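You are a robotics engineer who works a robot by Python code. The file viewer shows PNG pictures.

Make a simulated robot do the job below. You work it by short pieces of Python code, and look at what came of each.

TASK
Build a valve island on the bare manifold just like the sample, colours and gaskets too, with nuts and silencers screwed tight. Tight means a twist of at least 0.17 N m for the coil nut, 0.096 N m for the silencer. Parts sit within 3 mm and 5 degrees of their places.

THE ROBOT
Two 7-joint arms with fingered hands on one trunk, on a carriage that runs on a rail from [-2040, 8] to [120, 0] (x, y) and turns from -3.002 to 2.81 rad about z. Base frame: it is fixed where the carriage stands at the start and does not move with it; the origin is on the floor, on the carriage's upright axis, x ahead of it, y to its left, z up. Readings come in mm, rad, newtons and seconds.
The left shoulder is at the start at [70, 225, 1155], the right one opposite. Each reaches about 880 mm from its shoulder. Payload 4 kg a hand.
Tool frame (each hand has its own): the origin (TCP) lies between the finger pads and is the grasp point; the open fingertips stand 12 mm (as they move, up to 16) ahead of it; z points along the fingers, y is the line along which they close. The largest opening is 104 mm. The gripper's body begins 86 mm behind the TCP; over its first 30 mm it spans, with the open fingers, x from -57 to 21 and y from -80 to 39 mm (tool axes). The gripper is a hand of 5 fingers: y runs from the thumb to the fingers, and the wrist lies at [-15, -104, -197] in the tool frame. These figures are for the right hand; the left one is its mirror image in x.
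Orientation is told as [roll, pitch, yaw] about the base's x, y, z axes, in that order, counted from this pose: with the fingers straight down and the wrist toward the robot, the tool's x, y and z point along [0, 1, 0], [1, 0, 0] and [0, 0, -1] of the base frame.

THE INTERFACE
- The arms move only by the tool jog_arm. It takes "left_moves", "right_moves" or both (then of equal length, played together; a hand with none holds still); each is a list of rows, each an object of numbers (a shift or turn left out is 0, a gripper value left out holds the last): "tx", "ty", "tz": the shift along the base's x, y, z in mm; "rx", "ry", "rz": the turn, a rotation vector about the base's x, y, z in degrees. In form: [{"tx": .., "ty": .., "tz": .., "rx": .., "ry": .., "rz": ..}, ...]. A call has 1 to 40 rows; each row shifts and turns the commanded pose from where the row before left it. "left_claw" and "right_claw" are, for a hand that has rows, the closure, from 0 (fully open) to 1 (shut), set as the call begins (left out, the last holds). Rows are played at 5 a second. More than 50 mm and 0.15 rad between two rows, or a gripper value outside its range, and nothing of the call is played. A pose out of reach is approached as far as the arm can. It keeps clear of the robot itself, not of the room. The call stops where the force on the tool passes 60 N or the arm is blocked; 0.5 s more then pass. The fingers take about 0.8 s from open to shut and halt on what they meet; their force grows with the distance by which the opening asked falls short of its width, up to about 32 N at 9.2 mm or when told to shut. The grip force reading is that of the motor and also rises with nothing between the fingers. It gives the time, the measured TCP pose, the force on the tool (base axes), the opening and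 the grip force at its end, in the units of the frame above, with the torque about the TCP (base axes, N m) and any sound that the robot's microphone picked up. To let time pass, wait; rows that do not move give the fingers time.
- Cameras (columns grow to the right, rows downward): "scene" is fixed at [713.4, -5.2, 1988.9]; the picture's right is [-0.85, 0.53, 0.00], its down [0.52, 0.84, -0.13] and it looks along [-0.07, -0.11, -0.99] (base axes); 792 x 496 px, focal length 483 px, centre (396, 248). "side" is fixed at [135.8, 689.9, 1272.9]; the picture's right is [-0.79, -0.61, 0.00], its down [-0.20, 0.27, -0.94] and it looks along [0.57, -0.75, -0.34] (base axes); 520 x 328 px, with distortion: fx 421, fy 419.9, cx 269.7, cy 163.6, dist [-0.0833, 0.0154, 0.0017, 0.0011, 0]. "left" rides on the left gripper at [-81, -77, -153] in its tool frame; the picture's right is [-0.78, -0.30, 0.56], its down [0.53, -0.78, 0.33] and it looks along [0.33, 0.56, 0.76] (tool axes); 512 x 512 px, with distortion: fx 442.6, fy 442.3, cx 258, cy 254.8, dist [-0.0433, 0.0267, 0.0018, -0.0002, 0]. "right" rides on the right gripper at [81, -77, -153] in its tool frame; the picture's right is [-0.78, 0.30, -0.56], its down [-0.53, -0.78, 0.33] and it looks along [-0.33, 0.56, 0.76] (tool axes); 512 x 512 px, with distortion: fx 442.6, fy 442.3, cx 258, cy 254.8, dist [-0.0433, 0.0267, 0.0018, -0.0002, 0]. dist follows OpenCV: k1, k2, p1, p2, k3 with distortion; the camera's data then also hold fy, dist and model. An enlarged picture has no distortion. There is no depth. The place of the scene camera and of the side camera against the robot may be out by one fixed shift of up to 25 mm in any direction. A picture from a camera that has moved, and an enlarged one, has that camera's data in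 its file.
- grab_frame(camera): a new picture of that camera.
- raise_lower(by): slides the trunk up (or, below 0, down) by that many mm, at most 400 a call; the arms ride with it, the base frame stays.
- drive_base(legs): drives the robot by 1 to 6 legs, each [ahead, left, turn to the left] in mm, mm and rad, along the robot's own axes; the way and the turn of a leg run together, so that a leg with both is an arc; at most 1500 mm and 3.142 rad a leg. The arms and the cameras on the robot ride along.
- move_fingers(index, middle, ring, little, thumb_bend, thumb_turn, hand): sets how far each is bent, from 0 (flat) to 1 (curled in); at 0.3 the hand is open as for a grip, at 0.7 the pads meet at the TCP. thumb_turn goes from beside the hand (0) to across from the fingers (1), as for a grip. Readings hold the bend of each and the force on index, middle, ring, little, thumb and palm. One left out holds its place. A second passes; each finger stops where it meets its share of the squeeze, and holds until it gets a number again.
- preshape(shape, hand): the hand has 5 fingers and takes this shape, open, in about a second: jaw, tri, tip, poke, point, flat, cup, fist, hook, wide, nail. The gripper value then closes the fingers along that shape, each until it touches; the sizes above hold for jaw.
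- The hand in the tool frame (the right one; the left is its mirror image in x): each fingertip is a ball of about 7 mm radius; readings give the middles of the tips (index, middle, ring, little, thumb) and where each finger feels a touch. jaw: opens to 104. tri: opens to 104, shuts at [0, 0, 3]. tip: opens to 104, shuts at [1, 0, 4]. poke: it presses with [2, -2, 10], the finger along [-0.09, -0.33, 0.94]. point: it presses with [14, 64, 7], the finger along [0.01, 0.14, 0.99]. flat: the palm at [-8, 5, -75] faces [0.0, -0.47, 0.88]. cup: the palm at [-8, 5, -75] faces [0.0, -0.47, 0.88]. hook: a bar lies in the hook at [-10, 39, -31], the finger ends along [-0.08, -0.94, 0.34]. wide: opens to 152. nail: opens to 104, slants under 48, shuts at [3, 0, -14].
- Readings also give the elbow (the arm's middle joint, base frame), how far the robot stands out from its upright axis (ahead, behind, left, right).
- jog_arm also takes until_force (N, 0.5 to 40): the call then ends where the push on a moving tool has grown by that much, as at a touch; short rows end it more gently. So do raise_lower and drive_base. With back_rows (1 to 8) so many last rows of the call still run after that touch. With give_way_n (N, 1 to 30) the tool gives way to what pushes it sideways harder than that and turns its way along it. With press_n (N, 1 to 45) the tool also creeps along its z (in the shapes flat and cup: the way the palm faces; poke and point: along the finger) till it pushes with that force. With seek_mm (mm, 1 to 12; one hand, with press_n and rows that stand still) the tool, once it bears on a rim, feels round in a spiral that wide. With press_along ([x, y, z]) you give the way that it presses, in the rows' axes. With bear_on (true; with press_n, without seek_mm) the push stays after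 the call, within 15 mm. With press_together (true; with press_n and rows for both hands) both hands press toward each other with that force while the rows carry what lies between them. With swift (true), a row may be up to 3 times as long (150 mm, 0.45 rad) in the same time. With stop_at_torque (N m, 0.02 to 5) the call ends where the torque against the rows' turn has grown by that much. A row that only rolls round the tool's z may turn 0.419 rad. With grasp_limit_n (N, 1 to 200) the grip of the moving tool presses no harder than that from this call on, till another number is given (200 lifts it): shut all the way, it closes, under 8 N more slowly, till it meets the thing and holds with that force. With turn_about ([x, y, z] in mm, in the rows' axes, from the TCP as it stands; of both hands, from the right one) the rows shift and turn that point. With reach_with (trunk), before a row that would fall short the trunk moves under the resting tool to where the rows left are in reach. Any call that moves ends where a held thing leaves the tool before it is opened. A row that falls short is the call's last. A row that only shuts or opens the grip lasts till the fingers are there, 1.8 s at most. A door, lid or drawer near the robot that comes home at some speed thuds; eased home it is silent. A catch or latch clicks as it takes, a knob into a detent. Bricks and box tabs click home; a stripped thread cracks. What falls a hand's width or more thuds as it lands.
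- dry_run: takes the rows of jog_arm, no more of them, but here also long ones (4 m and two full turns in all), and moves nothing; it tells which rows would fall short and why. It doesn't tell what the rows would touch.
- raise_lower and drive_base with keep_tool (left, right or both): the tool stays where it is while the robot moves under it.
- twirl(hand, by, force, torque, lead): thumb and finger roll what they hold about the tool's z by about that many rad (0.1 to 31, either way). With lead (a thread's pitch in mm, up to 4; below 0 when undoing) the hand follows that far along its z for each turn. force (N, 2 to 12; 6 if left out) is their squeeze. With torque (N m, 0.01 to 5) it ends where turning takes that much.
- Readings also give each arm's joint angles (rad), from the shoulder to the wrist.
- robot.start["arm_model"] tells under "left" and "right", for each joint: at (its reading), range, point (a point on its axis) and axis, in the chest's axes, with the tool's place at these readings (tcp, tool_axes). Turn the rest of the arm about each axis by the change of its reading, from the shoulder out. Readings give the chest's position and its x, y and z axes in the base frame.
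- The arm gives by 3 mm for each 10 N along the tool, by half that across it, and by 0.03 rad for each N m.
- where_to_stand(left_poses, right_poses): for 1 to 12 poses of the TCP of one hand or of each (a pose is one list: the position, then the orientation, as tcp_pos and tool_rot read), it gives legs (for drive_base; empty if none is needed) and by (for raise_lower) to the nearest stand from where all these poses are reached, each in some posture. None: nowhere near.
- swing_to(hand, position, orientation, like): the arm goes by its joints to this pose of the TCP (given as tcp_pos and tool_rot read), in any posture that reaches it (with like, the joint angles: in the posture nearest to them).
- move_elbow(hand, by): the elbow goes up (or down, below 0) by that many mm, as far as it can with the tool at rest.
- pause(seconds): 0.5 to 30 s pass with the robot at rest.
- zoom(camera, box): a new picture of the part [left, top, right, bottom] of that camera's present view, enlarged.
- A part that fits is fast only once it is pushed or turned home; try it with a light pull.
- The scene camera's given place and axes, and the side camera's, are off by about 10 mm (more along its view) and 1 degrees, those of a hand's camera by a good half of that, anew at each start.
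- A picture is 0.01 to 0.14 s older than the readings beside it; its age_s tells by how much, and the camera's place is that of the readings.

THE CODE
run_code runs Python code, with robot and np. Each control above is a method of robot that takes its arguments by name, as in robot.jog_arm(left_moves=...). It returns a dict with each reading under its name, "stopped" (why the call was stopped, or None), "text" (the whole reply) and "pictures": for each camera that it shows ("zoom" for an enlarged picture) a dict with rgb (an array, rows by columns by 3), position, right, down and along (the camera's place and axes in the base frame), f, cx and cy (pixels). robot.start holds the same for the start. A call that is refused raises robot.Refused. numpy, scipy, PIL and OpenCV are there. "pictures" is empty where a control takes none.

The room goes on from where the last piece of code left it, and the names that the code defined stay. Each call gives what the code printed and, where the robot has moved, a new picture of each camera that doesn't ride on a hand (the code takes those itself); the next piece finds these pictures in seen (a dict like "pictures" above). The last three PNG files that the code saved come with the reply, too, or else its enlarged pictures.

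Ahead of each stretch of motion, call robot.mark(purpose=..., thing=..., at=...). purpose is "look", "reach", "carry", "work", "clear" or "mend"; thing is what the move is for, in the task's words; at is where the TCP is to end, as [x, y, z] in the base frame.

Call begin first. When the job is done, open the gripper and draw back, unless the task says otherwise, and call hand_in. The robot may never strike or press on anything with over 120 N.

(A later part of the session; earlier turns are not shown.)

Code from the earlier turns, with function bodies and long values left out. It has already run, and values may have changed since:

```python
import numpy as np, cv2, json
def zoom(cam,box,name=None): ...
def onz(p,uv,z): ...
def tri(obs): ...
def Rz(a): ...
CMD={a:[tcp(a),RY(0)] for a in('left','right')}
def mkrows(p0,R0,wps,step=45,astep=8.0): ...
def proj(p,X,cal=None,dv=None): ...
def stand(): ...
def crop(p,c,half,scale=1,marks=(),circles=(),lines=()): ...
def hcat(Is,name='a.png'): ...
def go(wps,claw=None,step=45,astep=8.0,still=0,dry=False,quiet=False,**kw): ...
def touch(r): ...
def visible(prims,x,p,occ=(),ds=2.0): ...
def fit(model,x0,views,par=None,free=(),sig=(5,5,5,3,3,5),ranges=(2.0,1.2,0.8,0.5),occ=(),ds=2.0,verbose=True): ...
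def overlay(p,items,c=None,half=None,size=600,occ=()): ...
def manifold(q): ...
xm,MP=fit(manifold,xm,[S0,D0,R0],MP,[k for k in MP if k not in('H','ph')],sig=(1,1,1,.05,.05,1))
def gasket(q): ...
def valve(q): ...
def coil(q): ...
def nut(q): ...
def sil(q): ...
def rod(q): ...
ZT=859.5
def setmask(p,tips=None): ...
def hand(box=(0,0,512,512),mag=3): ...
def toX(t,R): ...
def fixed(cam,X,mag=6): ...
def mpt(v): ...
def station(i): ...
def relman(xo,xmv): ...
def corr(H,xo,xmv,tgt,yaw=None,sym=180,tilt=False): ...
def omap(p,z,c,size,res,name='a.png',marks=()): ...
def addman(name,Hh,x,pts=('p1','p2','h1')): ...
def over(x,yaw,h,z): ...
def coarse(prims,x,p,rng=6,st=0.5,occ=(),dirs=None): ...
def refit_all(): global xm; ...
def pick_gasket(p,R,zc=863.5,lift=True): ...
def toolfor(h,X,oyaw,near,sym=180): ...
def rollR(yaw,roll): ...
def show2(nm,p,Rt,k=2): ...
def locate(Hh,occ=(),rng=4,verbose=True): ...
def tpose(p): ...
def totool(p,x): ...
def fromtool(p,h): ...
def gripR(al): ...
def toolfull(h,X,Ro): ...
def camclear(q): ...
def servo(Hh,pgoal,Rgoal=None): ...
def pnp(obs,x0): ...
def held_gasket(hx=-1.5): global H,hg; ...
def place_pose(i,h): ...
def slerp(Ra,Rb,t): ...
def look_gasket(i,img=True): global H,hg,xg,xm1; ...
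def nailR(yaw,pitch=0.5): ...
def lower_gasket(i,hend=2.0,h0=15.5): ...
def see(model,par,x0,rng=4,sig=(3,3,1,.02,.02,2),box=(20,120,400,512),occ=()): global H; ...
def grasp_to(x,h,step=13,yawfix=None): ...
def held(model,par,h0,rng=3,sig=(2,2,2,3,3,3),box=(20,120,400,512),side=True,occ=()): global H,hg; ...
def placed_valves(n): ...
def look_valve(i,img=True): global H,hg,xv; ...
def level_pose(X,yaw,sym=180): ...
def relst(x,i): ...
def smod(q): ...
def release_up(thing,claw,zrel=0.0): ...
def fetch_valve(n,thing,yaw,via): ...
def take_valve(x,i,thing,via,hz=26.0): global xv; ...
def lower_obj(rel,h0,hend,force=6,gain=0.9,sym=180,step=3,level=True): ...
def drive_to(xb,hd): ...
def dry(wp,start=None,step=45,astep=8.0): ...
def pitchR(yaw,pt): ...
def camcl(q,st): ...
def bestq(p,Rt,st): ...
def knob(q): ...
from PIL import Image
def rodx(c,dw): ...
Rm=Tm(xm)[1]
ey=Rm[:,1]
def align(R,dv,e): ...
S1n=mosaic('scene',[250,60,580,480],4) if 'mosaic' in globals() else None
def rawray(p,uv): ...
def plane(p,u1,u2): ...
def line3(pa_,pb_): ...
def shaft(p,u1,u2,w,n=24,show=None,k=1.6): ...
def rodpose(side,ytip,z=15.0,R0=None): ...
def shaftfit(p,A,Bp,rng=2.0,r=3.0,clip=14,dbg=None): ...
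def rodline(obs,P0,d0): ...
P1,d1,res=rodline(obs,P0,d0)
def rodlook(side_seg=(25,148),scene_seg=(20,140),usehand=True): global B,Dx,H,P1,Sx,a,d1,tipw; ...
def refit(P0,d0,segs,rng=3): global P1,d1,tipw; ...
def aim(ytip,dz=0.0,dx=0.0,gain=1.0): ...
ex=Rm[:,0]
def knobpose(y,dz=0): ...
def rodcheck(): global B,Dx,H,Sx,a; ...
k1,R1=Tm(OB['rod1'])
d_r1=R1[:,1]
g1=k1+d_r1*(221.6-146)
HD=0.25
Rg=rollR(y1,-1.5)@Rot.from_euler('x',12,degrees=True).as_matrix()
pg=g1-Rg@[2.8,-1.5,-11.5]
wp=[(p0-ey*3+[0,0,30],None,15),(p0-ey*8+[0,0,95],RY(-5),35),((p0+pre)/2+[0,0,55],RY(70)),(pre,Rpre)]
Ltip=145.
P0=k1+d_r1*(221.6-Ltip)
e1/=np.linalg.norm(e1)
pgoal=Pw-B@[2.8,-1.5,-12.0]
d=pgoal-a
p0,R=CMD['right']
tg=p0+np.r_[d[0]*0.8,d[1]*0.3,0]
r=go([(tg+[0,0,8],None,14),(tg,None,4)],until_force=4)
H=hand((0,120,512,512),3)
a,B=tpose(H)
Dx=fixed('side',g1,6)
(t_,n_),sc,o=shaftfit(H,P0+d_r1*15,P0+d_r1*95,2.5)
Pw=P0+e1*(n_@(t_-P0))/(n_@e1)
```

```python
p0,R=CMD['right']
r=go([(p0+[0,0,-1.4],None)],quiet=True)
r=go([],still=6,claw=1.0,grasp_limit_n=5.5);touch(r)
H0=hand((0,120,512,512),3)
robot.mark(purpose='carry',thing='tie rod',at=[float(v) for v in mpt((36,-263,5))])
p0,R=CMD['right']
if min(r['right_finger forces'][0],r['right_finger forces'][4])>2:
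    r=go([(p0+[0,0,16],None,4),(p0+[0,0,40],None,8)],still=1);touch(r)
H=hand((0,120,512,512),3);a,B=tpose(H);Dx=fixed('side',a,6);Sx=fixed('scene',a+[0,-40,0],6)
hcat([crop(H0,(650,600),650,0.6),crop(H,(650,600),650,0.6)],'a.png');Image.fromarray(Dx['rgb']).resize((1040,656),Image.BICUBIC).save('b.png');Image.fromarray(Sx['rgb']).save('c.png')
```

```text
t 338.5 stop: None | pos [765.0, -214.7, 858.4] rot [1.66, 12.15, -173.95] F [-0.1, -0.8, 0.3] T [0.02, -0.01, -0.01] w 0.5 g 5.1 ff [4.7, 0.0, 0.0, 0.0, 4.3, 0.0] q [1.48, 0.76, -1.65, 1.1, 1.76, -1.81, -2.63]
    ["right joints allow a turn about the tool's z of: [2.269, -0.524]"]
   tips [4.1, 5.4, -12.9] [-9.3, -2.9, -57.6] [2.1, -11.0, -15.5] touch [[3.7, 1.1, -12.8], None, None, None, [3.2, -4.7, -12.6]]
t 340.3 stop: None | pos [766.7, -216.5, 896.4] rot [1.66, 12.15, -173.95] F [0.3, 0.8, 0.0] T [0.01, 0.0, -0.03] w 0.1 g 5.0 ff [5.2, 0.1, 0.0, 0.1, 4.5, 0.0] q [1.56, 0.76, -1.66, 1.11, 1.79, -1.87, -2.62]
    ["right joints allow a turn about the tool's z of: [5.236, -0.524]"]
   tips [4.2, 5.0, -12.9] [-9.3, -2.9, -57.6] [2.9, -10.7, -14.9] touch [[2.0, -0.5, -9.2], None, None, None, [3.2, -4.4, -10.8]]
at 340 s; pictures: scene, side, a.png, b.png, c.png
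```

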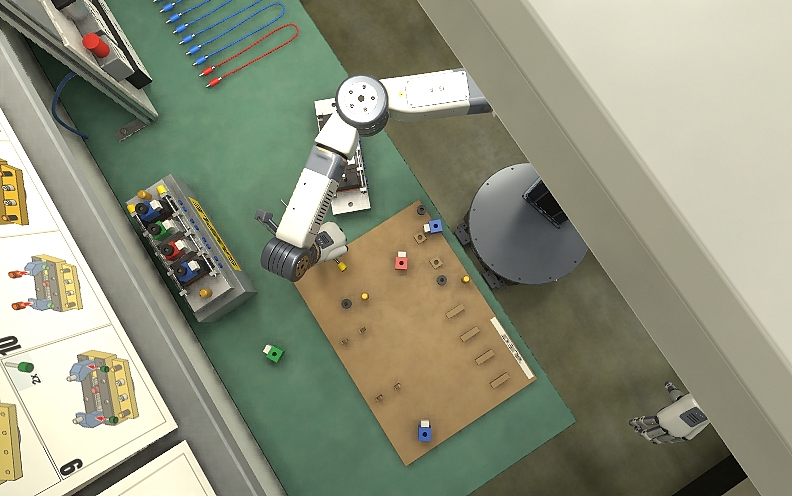

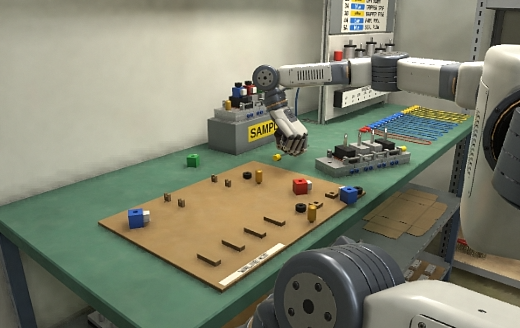

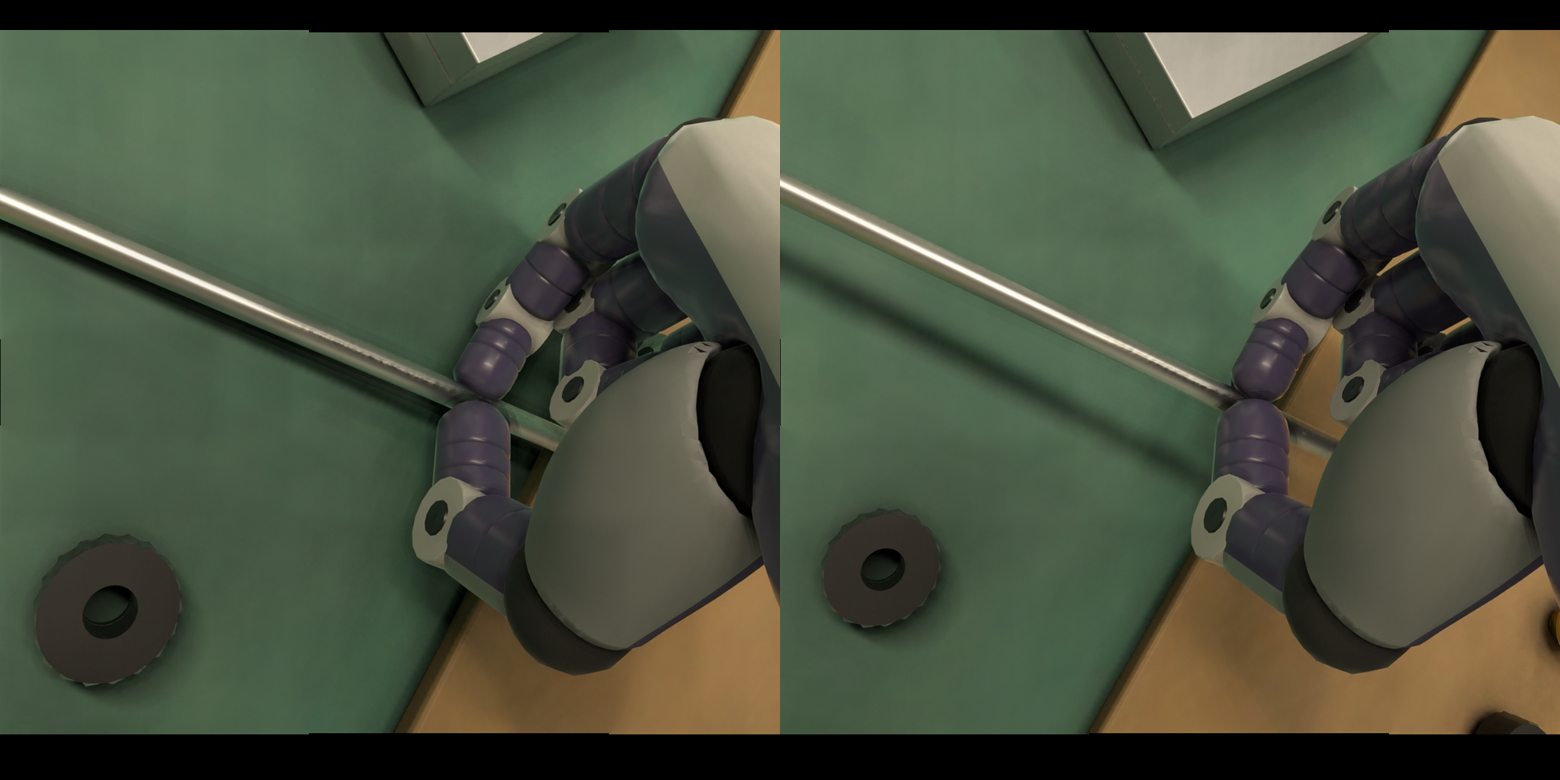

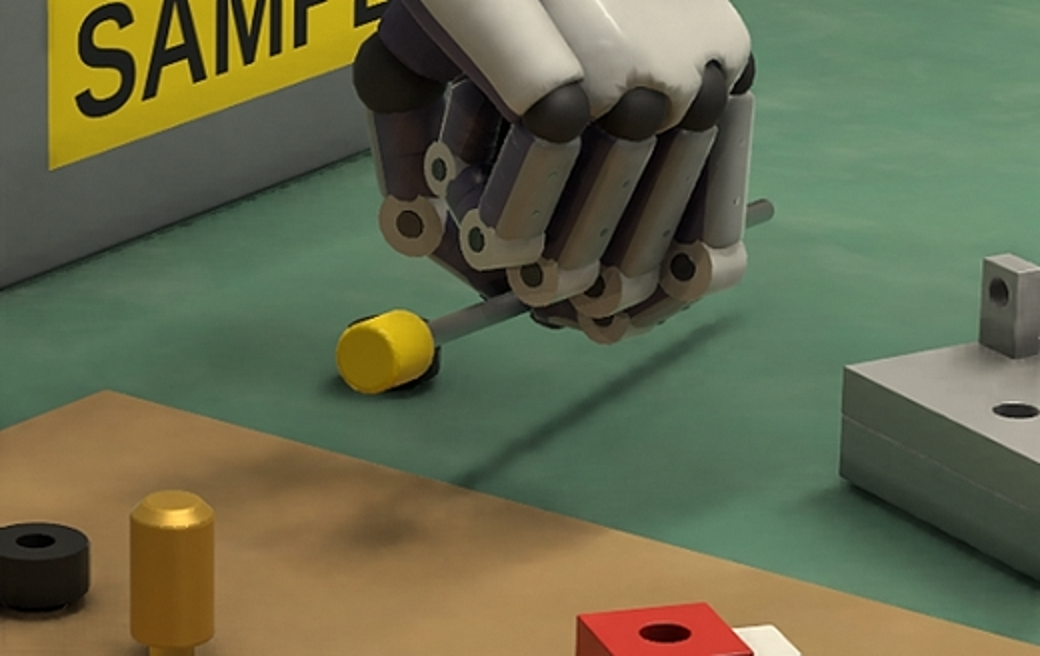

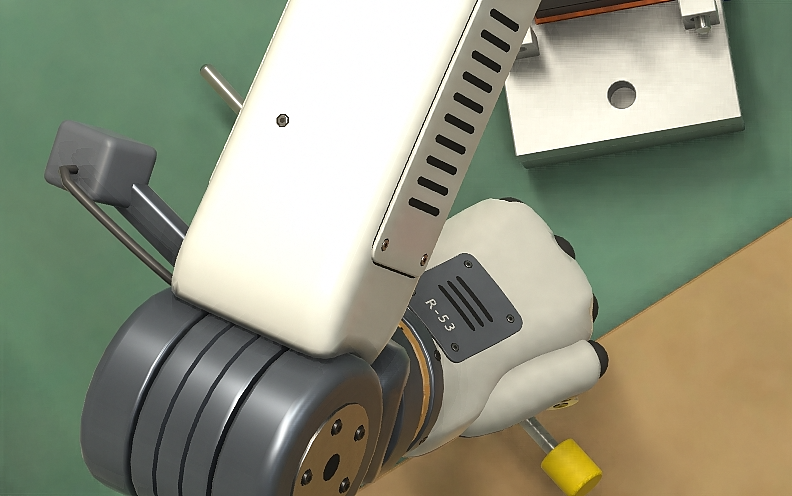

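```python
tipw,e=tri([(Sx,(205.5,67.5)),(Dx,(769/2,209/2))]);kw_,e2=tri([(Sx,(572,467)),(Dx,(386/2,351/2))]);d0=(tipw-kw_);print(np.linalg.norm(d0),e,e2);d0/=np.linalg.norm(d0)
pc=a+B@[2.8,-2.2,-9];P0=kw_+d0*((pc-kw_)@d0);Ltip=float((tipw-P0)@d0);hp=B.T@(P0-a);dv=B.T@d0;print(hp,dv.round(3).tolist(),Ltip)
S_=robot.grab_frame(camera='scene')['pictures']['scene']
for nm,uv,z in(('panel foot',(156,119),ZT),('terminal corner',(151,80),960),('sample plinth',(171,174),930)):
    n=(np.array(uv)-[396,248])/483.1;print(nm,onz(S1n,n*S1n['f']+[S1n['cx'],S1n['cy']],z))
hp=np.array([2.8,-2.2,-9.0])
SIDE=1;pa,Ra=rodpose(SIDE,-122,19.0);pb,_=rodpose(SIDE,28);print(pa,pb)
p0,R=CMD['right'];Rl=lambda y:Rz(np.radians(y-xm[5]))@Ra
wp=[(np.array([760,-240,965.]),Rz(np.radians(-14))@slerp(R,Rl(186),0.5),12),(np.array([745,-330,1000.]),Rl(115),14),(np.array([720,-440,1000.]),Rl(50),14),(np.array([640,-570,990.]),Rl(-10),14),(pa-ey*10+[8,0,45],Ra,16),(pa,Ra,10)]
print(len(mkrows(p0,R,wp,45,4.5)[0]),dry(wp+[(pb,Ra)],astep=9))
```

```text
221.61541372913496 [0.53 0.53] [0.24 0.24]
[ 2.57 -2.08 -7.53] [0.986, -0.047, 0.157] 147.86221830990564
panel foot [ 951.45 -718.13  859.5 ]
terminal corner [ 893.07 -742.88  960.  ]
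sample plinth [ 970.94 -539.61  930.  ]
[ 542.73 -645.5   898.63] [ 600.41 -507.04  894.63]
Traceback (most recent call last):
  File "code147", line 10, in <module>
    print(len(mkrows(p0,R,wp,45,4.5)[0]),dry(wp+[(pb,Ra)],astep=9))
                                         ~~~^^^^^^^^^^^^^^^^^^^^^^
  File "code98", line 5, in dry
    t=robot.dry_run(right_moves=rows)['text'].split('right fingertips')[0].strip();return t.startswith('every row'),t[:170],len(rows)
      ~~~~~~~~~~~~~^^^^^^^^^^^^^^^^^^
Refused: the rows must be a list of 1 to 40 entries
at 340 s; pictures: none, as the robot has not moved
```

```python
print(len(mkrows(p0,R,wp,45,4.5)[0]),dry([w[:2] for w in wp]+[(pb,Ra)],astep=9))
st=stand()
for w in wp: show2('wp',w[0],w[1],1)
```

```text
63 (True, 'every row is in reach', 33)
wp 0.16 [ 1.93  0.65 -2.31  0.95  2.33 -1.85 -2.56] [ 549. -322. 1232.]
wp 0.19 [ 2.    0.9  -2.37  0.82  2.63 -1.79 -1.85] [ 508. -400. 1226.]
wp 0.57 [ 0.96  1.47 -0.73  1.23  2.01 -1.44 -0.79] [ 371. -516. 1132.]
wp 0.61 [ 1.66  1.96 -1.51  1.61  1.6  -1.07  0.16] [ 217. -540. 1137.]
wp 0.38 [ 1.39  2.19 -1.56  1.59  1.77 -0.79  0.1 ] [ 143. -525. 1178.]
wp 0.40 [ 1.04  2.17 -1.6   1.63  2.06 -0.45 -0.02] [ 170. -522. 1234.]
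at 340 s; pictures: scene, side
```

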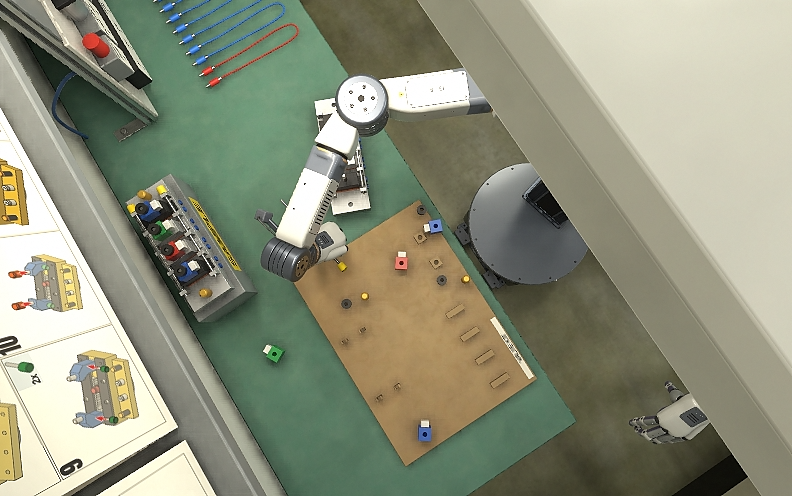

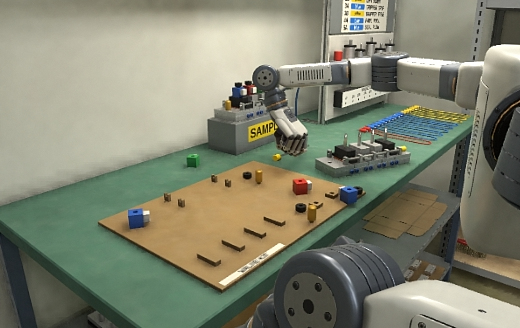

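```python
HA=H
r=go(wp[:3],astep=4.5);touch(r)
H=hand((0,120,512,512),3)
hcat([crop(HA,(650,600),650,0.6),crop(H,(650,600),650,0.6)],'a.png')
```

```text
t 347.8 stop: None | pos [719.6, -437.1, 998.3] rot [9.11, 0.52, 47.78] F [0.1, -0.3, -0.7] T [-0.01, -0.01, 0.0] w 0.1 g 5.1 ff [5.0, 0.0, 0.0, 0.0, 4.5, 0.0] q [1.8, 1.51, -1.67, 1.24, 2.12, -1.37, -0.82]
    ["right joints allow a turn about the tool's z of: [3.316, -0.873]"]
   tips [4.2, 5.0, -12.9] [-9.3, -2.9, -57.6] [2.9, -10.7, -14.9] touch [[3.5, 0.2, -8.1], None, None, None, [3.0, -4.9, -9.7]]
at 348 s; pictures: scene, side, a.png
```

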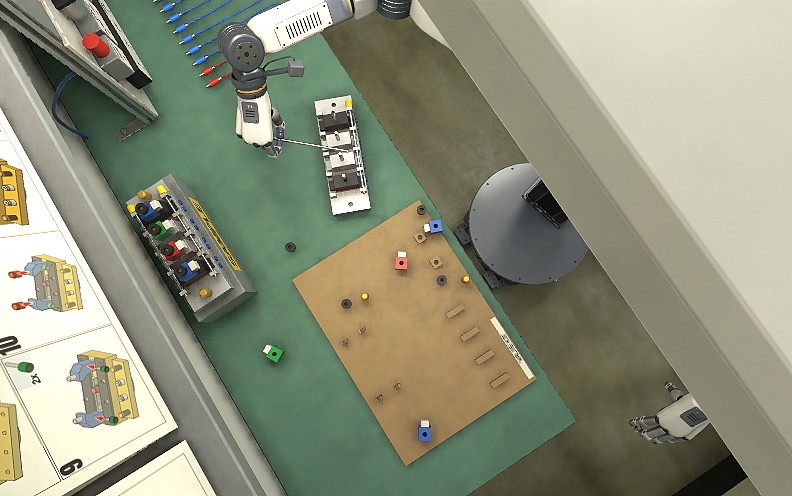

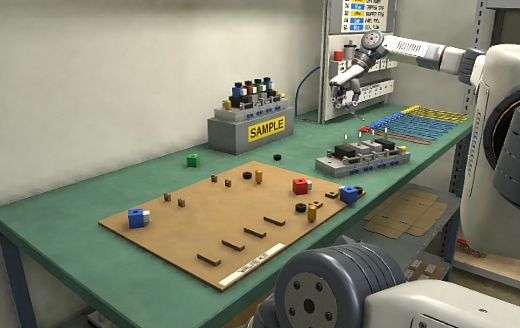

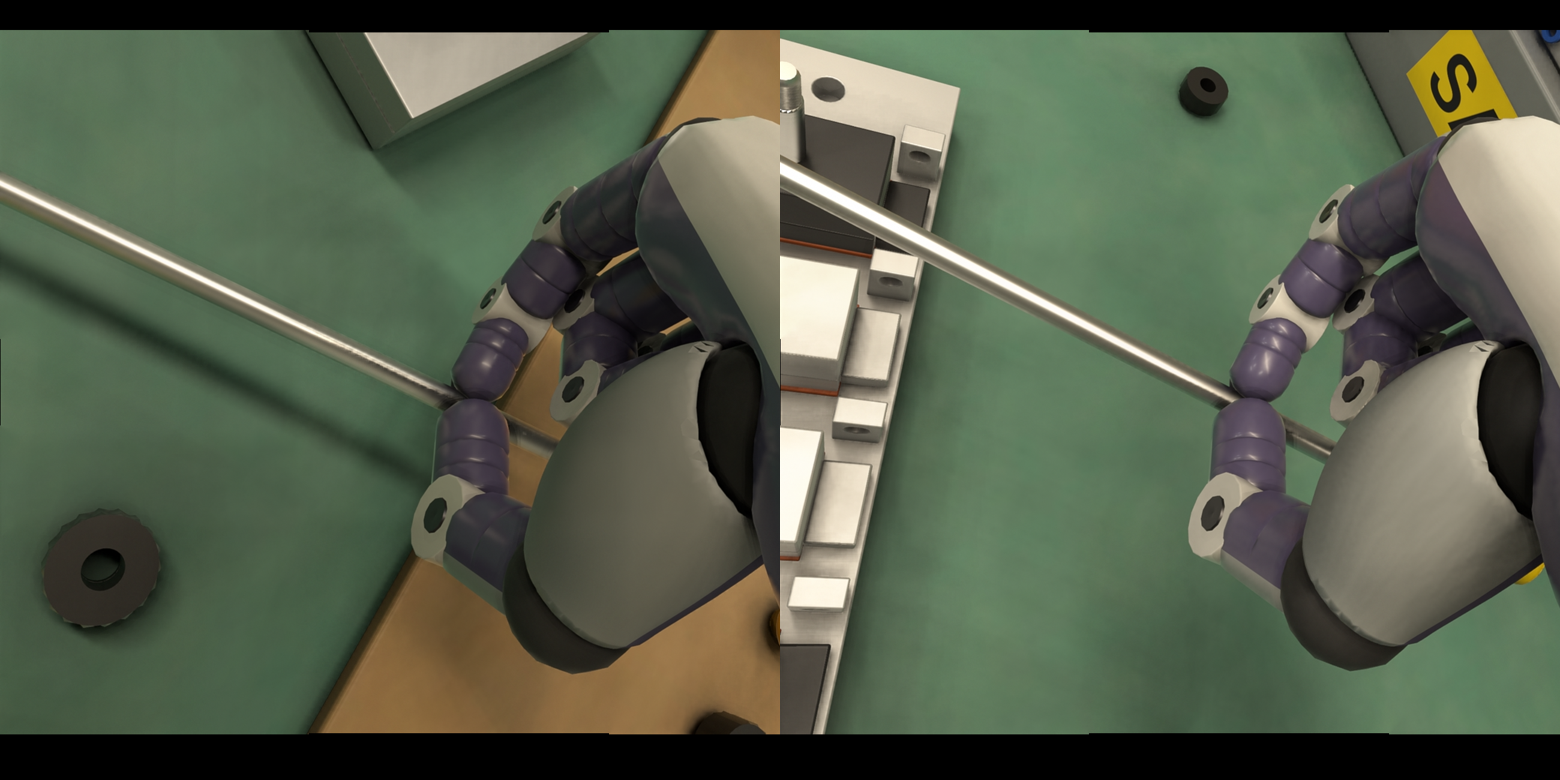

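```python
a,B=tpose(H);P0=a+B@hp;d0=B@dv;Sx=fixed('scene',P0+d0*80,6);Dx=fixed('side',P0+d0*60,6)
refit(P0,d0,[(H,(15,100),1),(Sx,(20,120),1),(Dx,(25,135),1)],rng=7)
hcat([crop(p,proj(p,tipw)[0],70,5,marks=list(proj(p,np.array([tipw])))) for p in(Sx,Dx)],'b.png')
```

```text
right 0.67 [-0.82  1.46]; scene 0.7 [1.48 6.79]; side 0.54 [2.4  6.67]; 
pinch [118.   -14.8  116.12] tip [-21.26  34.84 113.84] in tool [ 2.44 -2.58 -6.85] [0.984, -0.001, 0.175] res [ 0.04  0.57 -0.24 -0.69  0.23  0.4 ]
at 348 s; pictures: a.png, b.png
```

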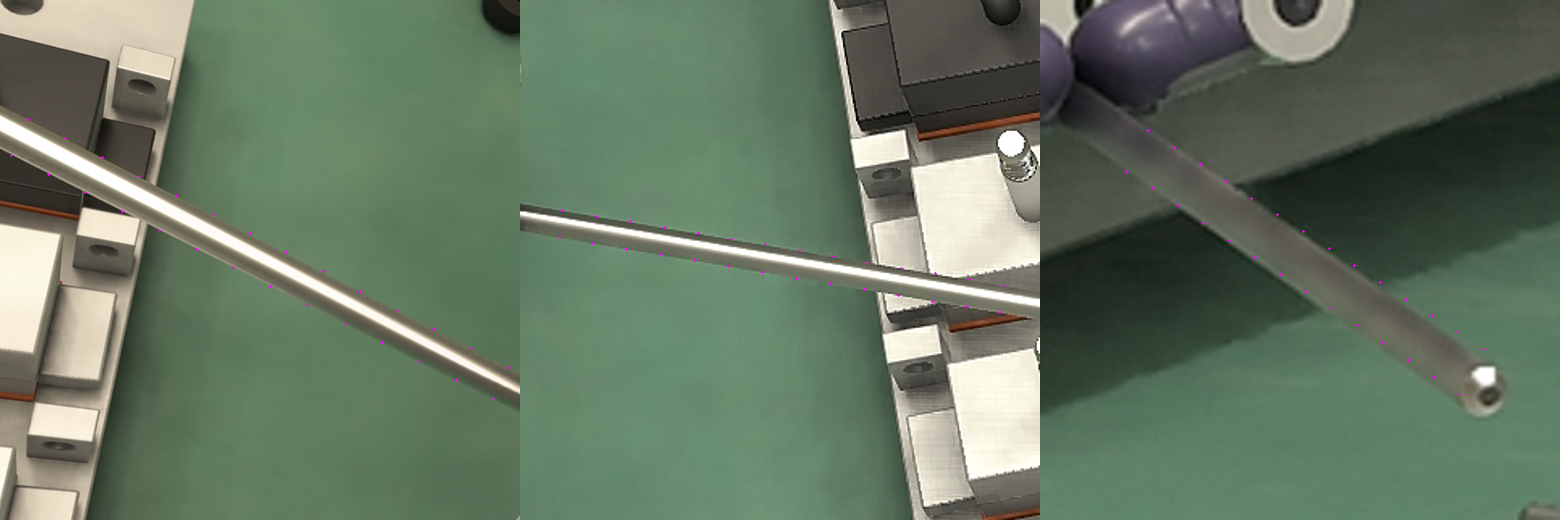

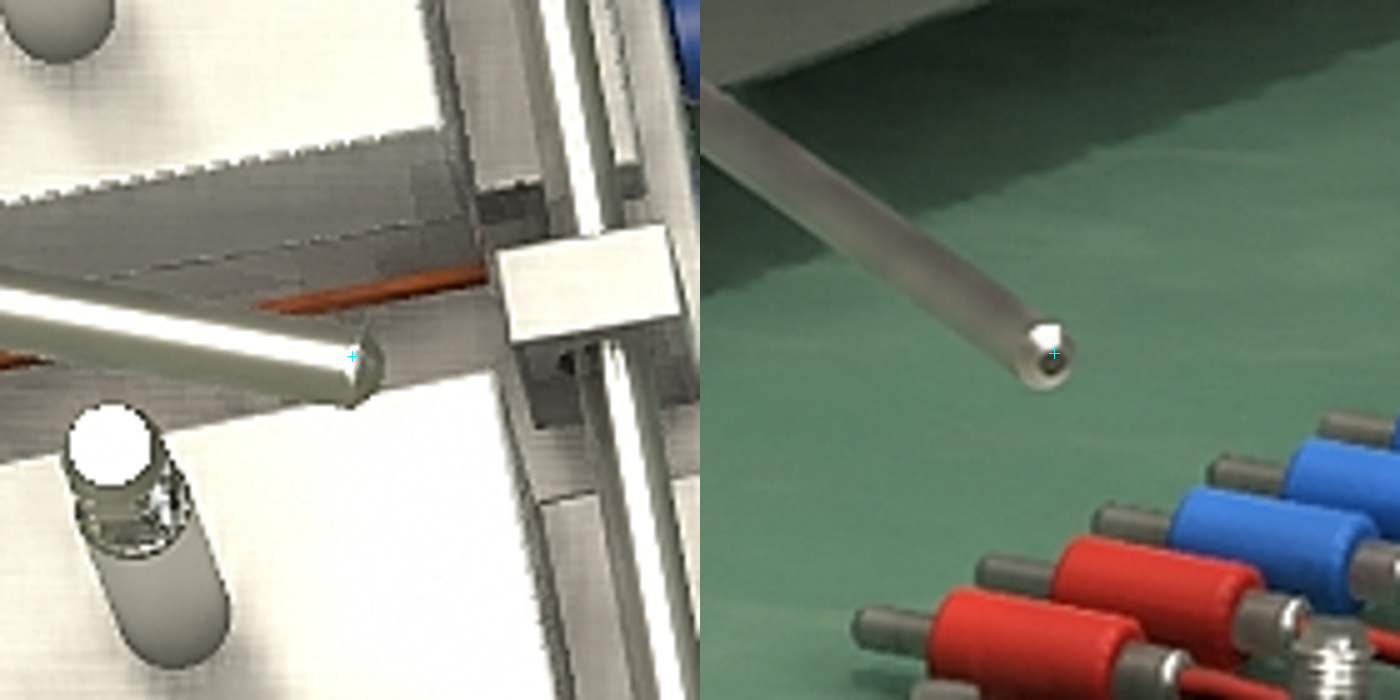

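```python
Dp=fixed('side',P1,6);Sp=fixed('scene',P1,6)
u=proj(H,P1)[0]/3+[0,120];Hz=zoom('right',[int(u[0]-42),int(u[1]-42),int(u[0]+43),int(u[1]+43)])
hcat([crop(Dp,proj(Dp,P1)[0],50,6,marks=list(proj(Dp,np.array([P1])))),crop(Sp,proj(Sp,P1)[0],50,6),Image.fromarray(Hz['rgb']).resize((600,600))],'a.png')
```

```text
at 348 s; pictures: a.png
```

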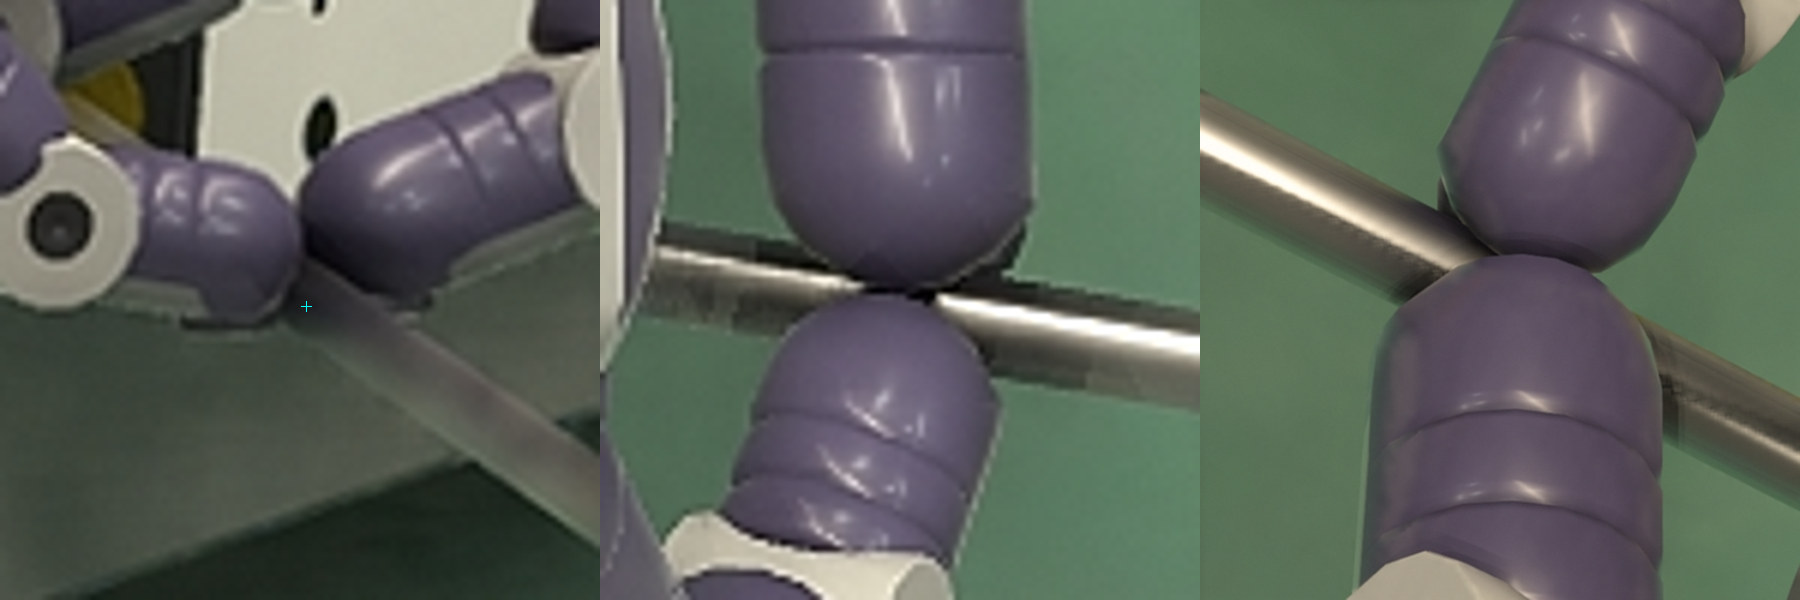

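```python
hp=np.array([2.6,-2.5,-7.5]);dv=B.T@d1;Ltip=148.5
pa,Ra=rodpose(SIDE,-120,18.0);Rl=lambda y:Rz(np.radians(y-xm[5]))@Ra
wp=[(np.array([650,-560,990.]),Rl(-8),13),(pa-ey*8+[22,0,40],Ra,13),(pa+[3,0,6],Ra,10),(pa,Ra,5)]
print(len(mkrows(*CMD['right'],wp,45,4.5)[0]))
r=go(wp,astep=4.5,still=1);touch(r)
H=hand((0,120,400,512),3);a,B=tpose(H);P0=a+B@hp;d0=B@dv;Sx=fixed('scene',P0+d0*100,6);Dx=fixed('side',P0+d0*90,6)
refit(P0,d0,[(H,(15,100),1),(Sx,(20,140),1),(Dx,(25,95),1)],rng=7)
hcat([crop(p,proj(p,tipw)[0],100,3.5,marks=list(proj(p,np.array([tipw,mpt((36,-104,15)),mpt((36,-96,15))])))) for p in(Sx,Dx)],'b.png')
```

```text
30
t 354.2 stop: None | pos [544.1, -641.8, 898.2] rot [9.74, 0.06, -22.29] F [-0.3, -0.8, -0.5] T [0.01, 0.0, 0.04] w 0.1 g 5.4 ff [5.1, 0.1, 0.0, 0.0, 4.6, 0.0] q [1.85, 2.23, -1.78, 1.62, 1.54, -0.94, 0.06]
    ["right joints allow a turn about the tool's z of: [2.618, -2.094]"]
   tips [4.2, 5.0, -12.9] [-9.3, -2.9, -57.6] [2.9, -10.7, -14.9] touch [[3.3, 0.7, -8.2], None, None, None, [2.8, -4.5, -9.1]]
right 0.71 [-0.42 -0.52]; scene 0.58 [-1.76 -1.52]; side 0.75 [-0.83 -1.85]; 
pinch [  35.12 -267.57   17.26] tip [  34.32 -119.1    14.3 ] in tool [ 2.63 -3.61 -7.68] [0.982, 0.0, 0.19] res [-0.58 -0.9   0.68  0.43  0.23  0.35]
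at 354 s; pictures: scene, side, a.png, b.png
```

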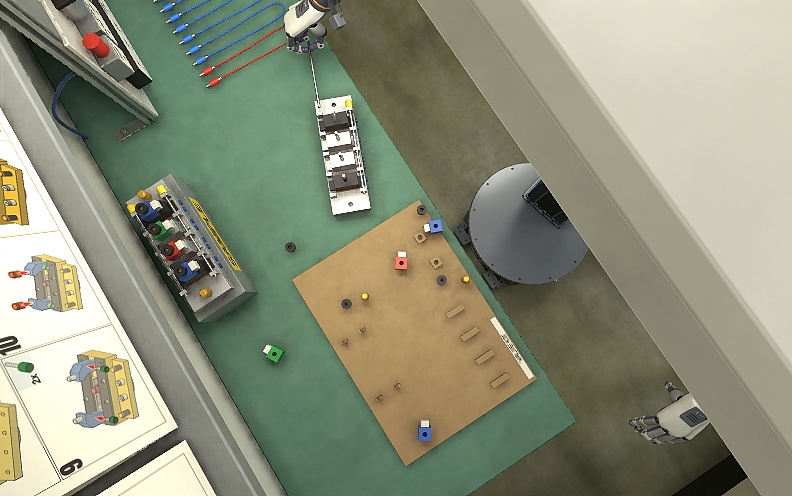

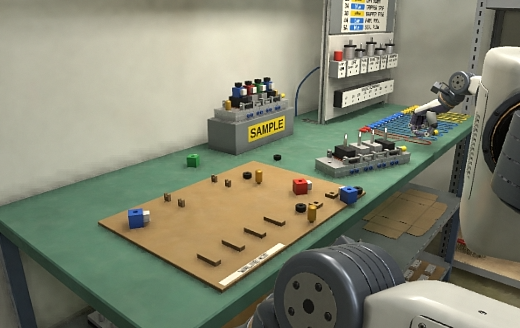

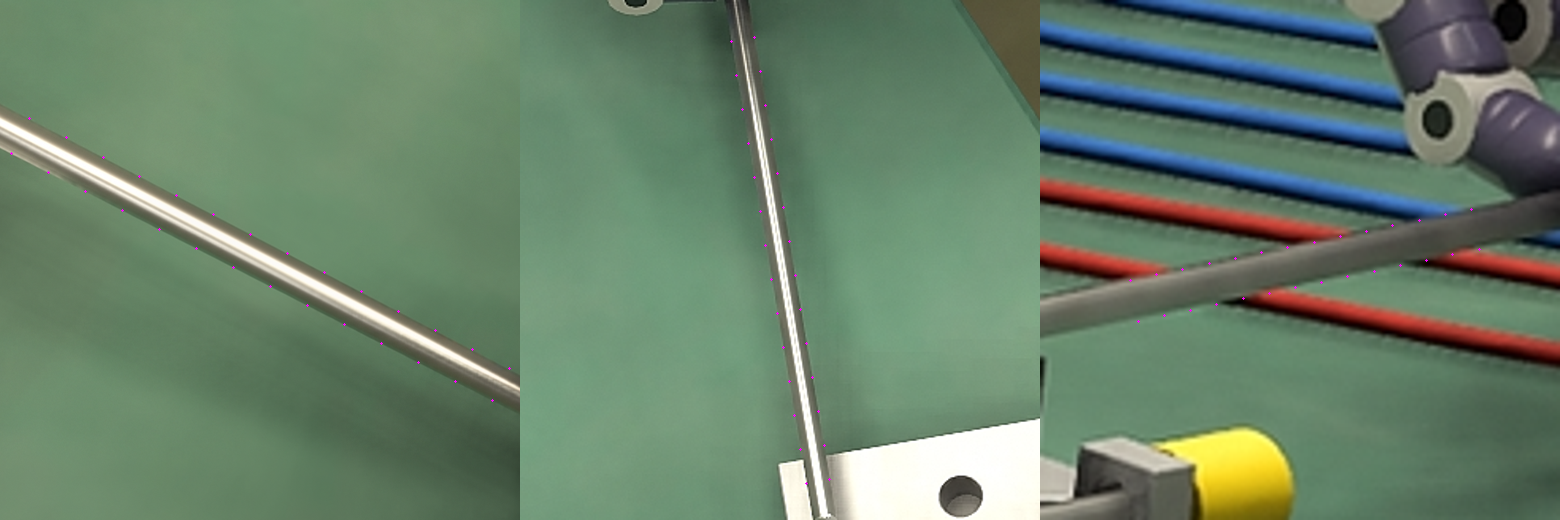

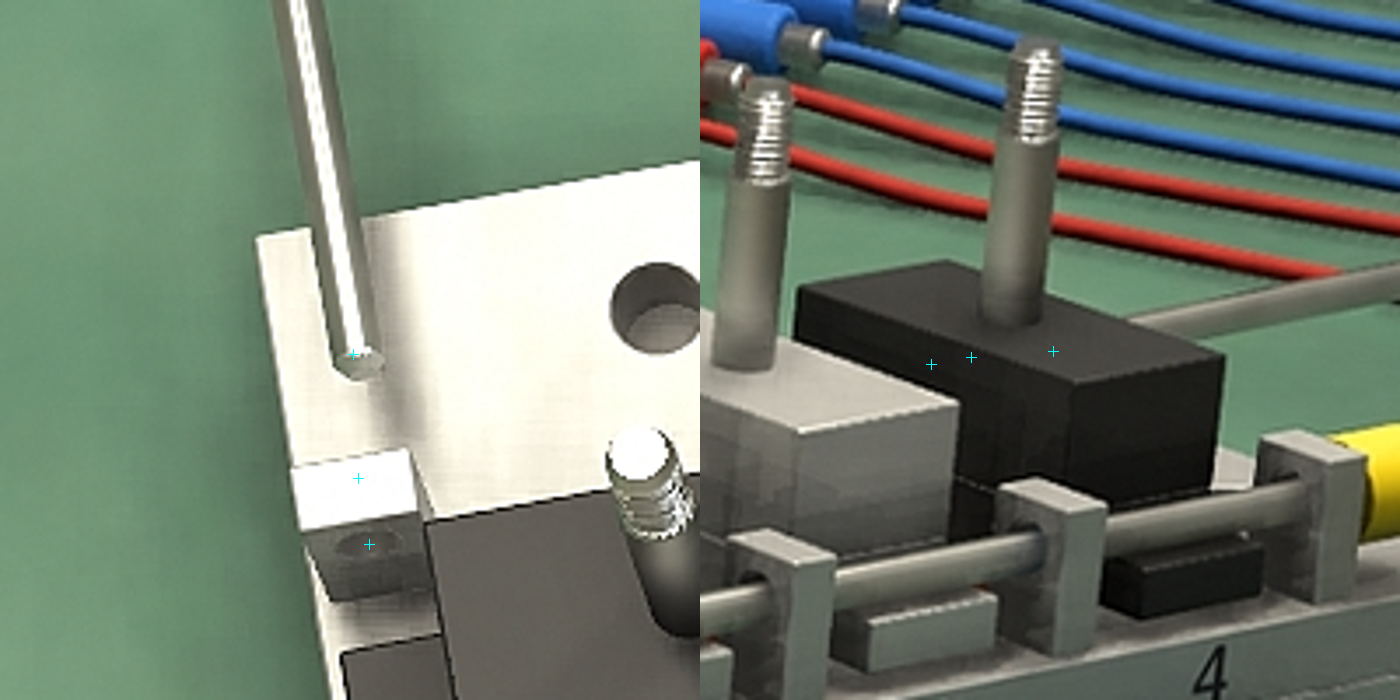

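```python
Ltip=150.0
refit(P1,d1,[(Sx,(20,142),1),(Dx,(25,115),1)],rng=2)
hp=B.T@(P1-a);dv=B.T@d1
pn,Rn=aim(-111,dz=0.5)
robot.mark(purpose='work',thing='tie rod',at=[float(v) for v in pn+ey*135])
r=go([(pn,Rn,3)],astep=1.0,still=1);touch(r)
H=hand((0,120,400,512),3);a,B=tpose(H);P0=a+B@hp;d0=B@dv;Sx=fixed('scene',P0+d0*100,6);Dx=fixed('side',P0+d0*90,6)
refit(P0,d0,[(Sx,(20,142),1),(Dx,(25,105),1)],rng=3.5)
hcat([crop(p,proj(p,tipw)[0],70,5,marks=list(proj(p,np.array([tipw,mpt((36,-104,15)),mpt((36,-96,15))])))) for p in(Sx,)],'b.png')
```

```text
scene 0.59 [-0.65 -0.42]; side 0.74 [ 0.19 -0.29]; 
pinch [  34.36 -267.56   17.95] tip [  33.94 -117.62   13.9 ] in tool [ 2.76 -4.37 -8.35] [0.98, 0.003, 0.197] res [ 0.  0.  0. -0.]
t 355.1 stop: None | pos [549.0, -636.0, 896.5] rot [11.46, 0.34, -22.8] F [0.6, 0.2, -0.8] T [0.03, -0.01, 0.0] w 0.1 g 5.3 ff [5.1, 0.0, 0.0, 0.1, 4.6, 0.0] q [1.86, 2.22, -1.79, 1.62, 1.56, -0.94, 0.07]
    ["right joints allow a turn about the tool's z of: [2.618, -1.745]"]
   tips [4.2, 5.0, -12.9] [-9.3, -2.9, -57.6] [2.9, -10.7, -14.9] touch [[3.1, -0.5, -7.8], None, None, None, [2.8, -4.3, -8.8]]
scene 0.61 [1.38 1.59]; side 0.74 [0.22 0.61]; 
pinch [  35.39 -258.68   15.97] tip [  36.36 -108.69   17.47] in tool [ 2.67 -2.96 -7.93] [0.981, 0.004, 0.192] res [-0. -0. -0. -0.]
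at 355 s; pictures: scene, side, a.png, b.png
```

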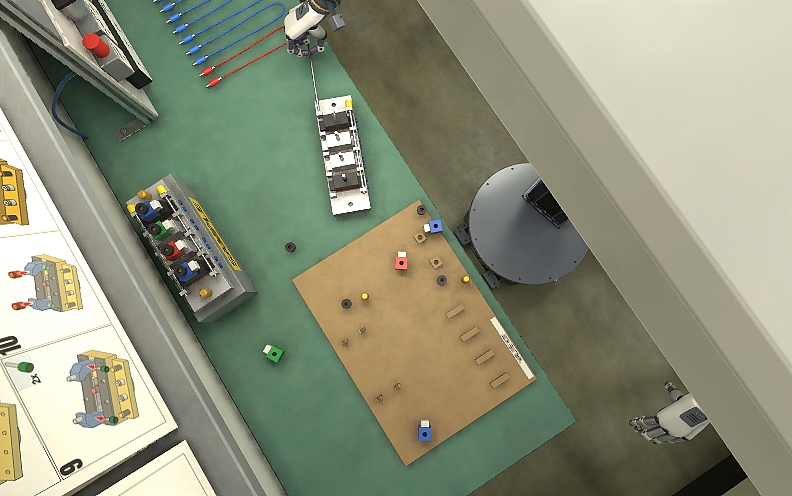

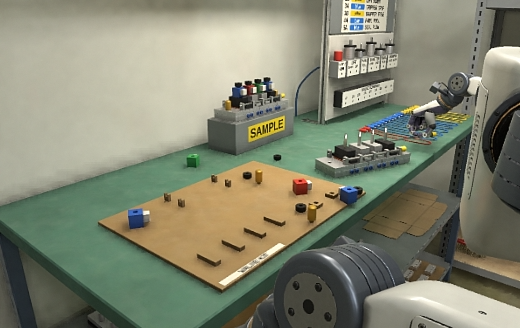

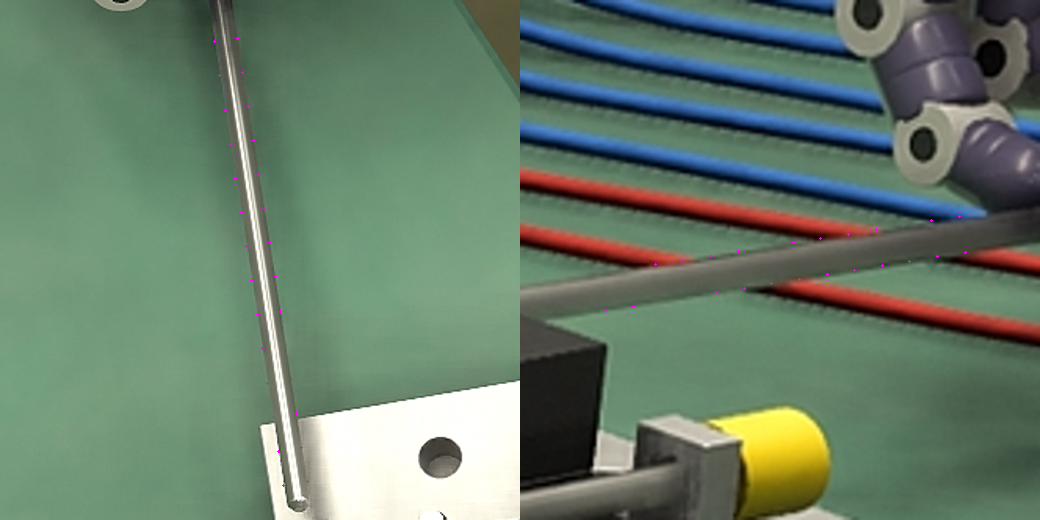

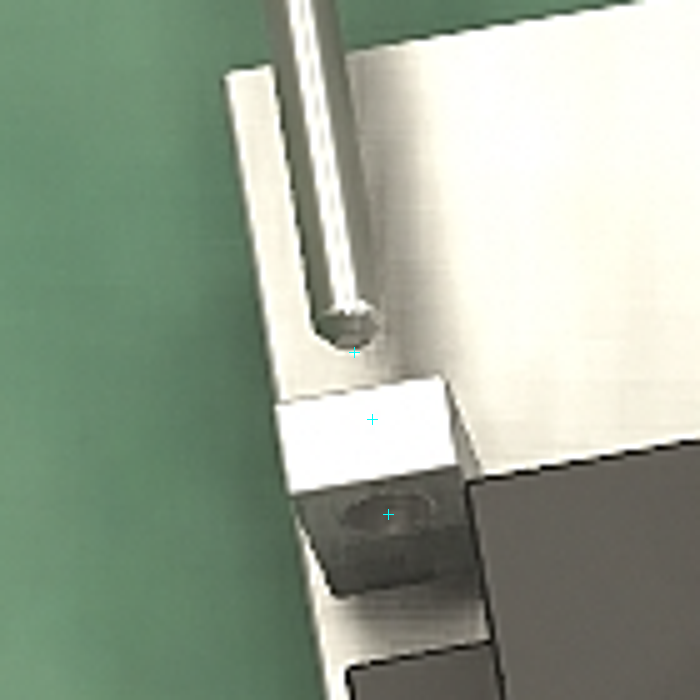

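```python
Ltip=148.3;hp=B.T@(P1-a);dv=B.T@d1
pn,Rn=aim(-107.5,dz=0.5)
r=go([(pn,Rn,3)],astep=1.0,quiet=True)
H=hand((0,120,400,512),3);a,B=tpose(H);P0=a+B@hp;d0=B@dv;Sx=fixed('scene',P0+d0*100,6);Dx=fixed('side',P0+d0*90,6)
refit(P0,d0,[(Sx,(20,140),1),(Dx,(25,102),1)],rng=3)
tm=Rm.T@(tipw-xm[:3]);pm=Rm.T@(P1-xm[:3])
if abs(tm[0]-36)<1.2 and abs(tm[2]-15.3)<1.2:
    p0,R=CMD['right'];c_=ex*(36-tm[0])*0.7+np.array([0,0,(15.3-tm[2])*0.7])
    r=go([(p0+ey*2+c_,None,2.5),(p0+ey*10+c_,None,2.5),(p0+ey*44+c_,None,5)],until_force=3);touch(r)
    hp=B.T@(P1-a);dv=B.T@d1
    H=hand((0,120,400,512),3);a,B=tpose(H);P0=a+B@hp;d0=B@dv;Sx=fixed('scene',P0+d0*100,6);Dx=fixed('side',P0+d0*90,6)
    refit(P0,d0,[(Sx,(20,100),1),(Dx,(22,62),1)],rng=3)
hcat([crop(p,proj(p,tipw)[0],100,3.5,marks=list(proj(p,np.array([tipw]+[mpt((36,y,15)) for y in(-104,-96,-54,-46)])))) for p in(Sx,)],'b.png')
```

```text
scene 0.61 [-0.45 -0.52]; side 0.72 [-0.83 -0.8 ]; 
pinch [  35.91 -255.78   14.27] tip [  35.48 -107.48   14.43] in tool [ 2.53 -3.33 -7.19] [0.981, 0.003, 0.191] res [-0. -0. -0. -0.]
t 358.5 stop: None | pos [566.3, -592.5, 896.3] rot [11.12, 0.29, -22.29] F [0.5, 0.6, -0.9] T [0.0, -0.02, 0.02] w 0.1 g 5.8 ff [5.1, 0.0, 0.0, 0.0, 4.7, 0.0] q [1.82, 2.2, -1.81, 1.75, 1.46, -0.9, 0.25]
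    ["right joints allow a turn about the tool's z of: [2.618, -2.793]"]
   tips [4.2, 5.0, -12.9] [-9.3, -2.9, -57.6] [2.9, -10.7, -14.9] touch [[3.3, -0.4, -7.9], None, None, None, [2.4, -5.3, -8.6]]
scene 0.57 [ 0.23 -0.  ]; side 0.77 [0.52 1.07]; 
pinch [  36.14 -212.39   14.75] tip [ 35.41 -64.12  17.54] in tool [ 2.55 -3.06 -7.32] [0.984, -0.001, 0.175] res [0. 0. 0. 0.]
at 358 s; pictures: scene, side, a.png, b.png
```

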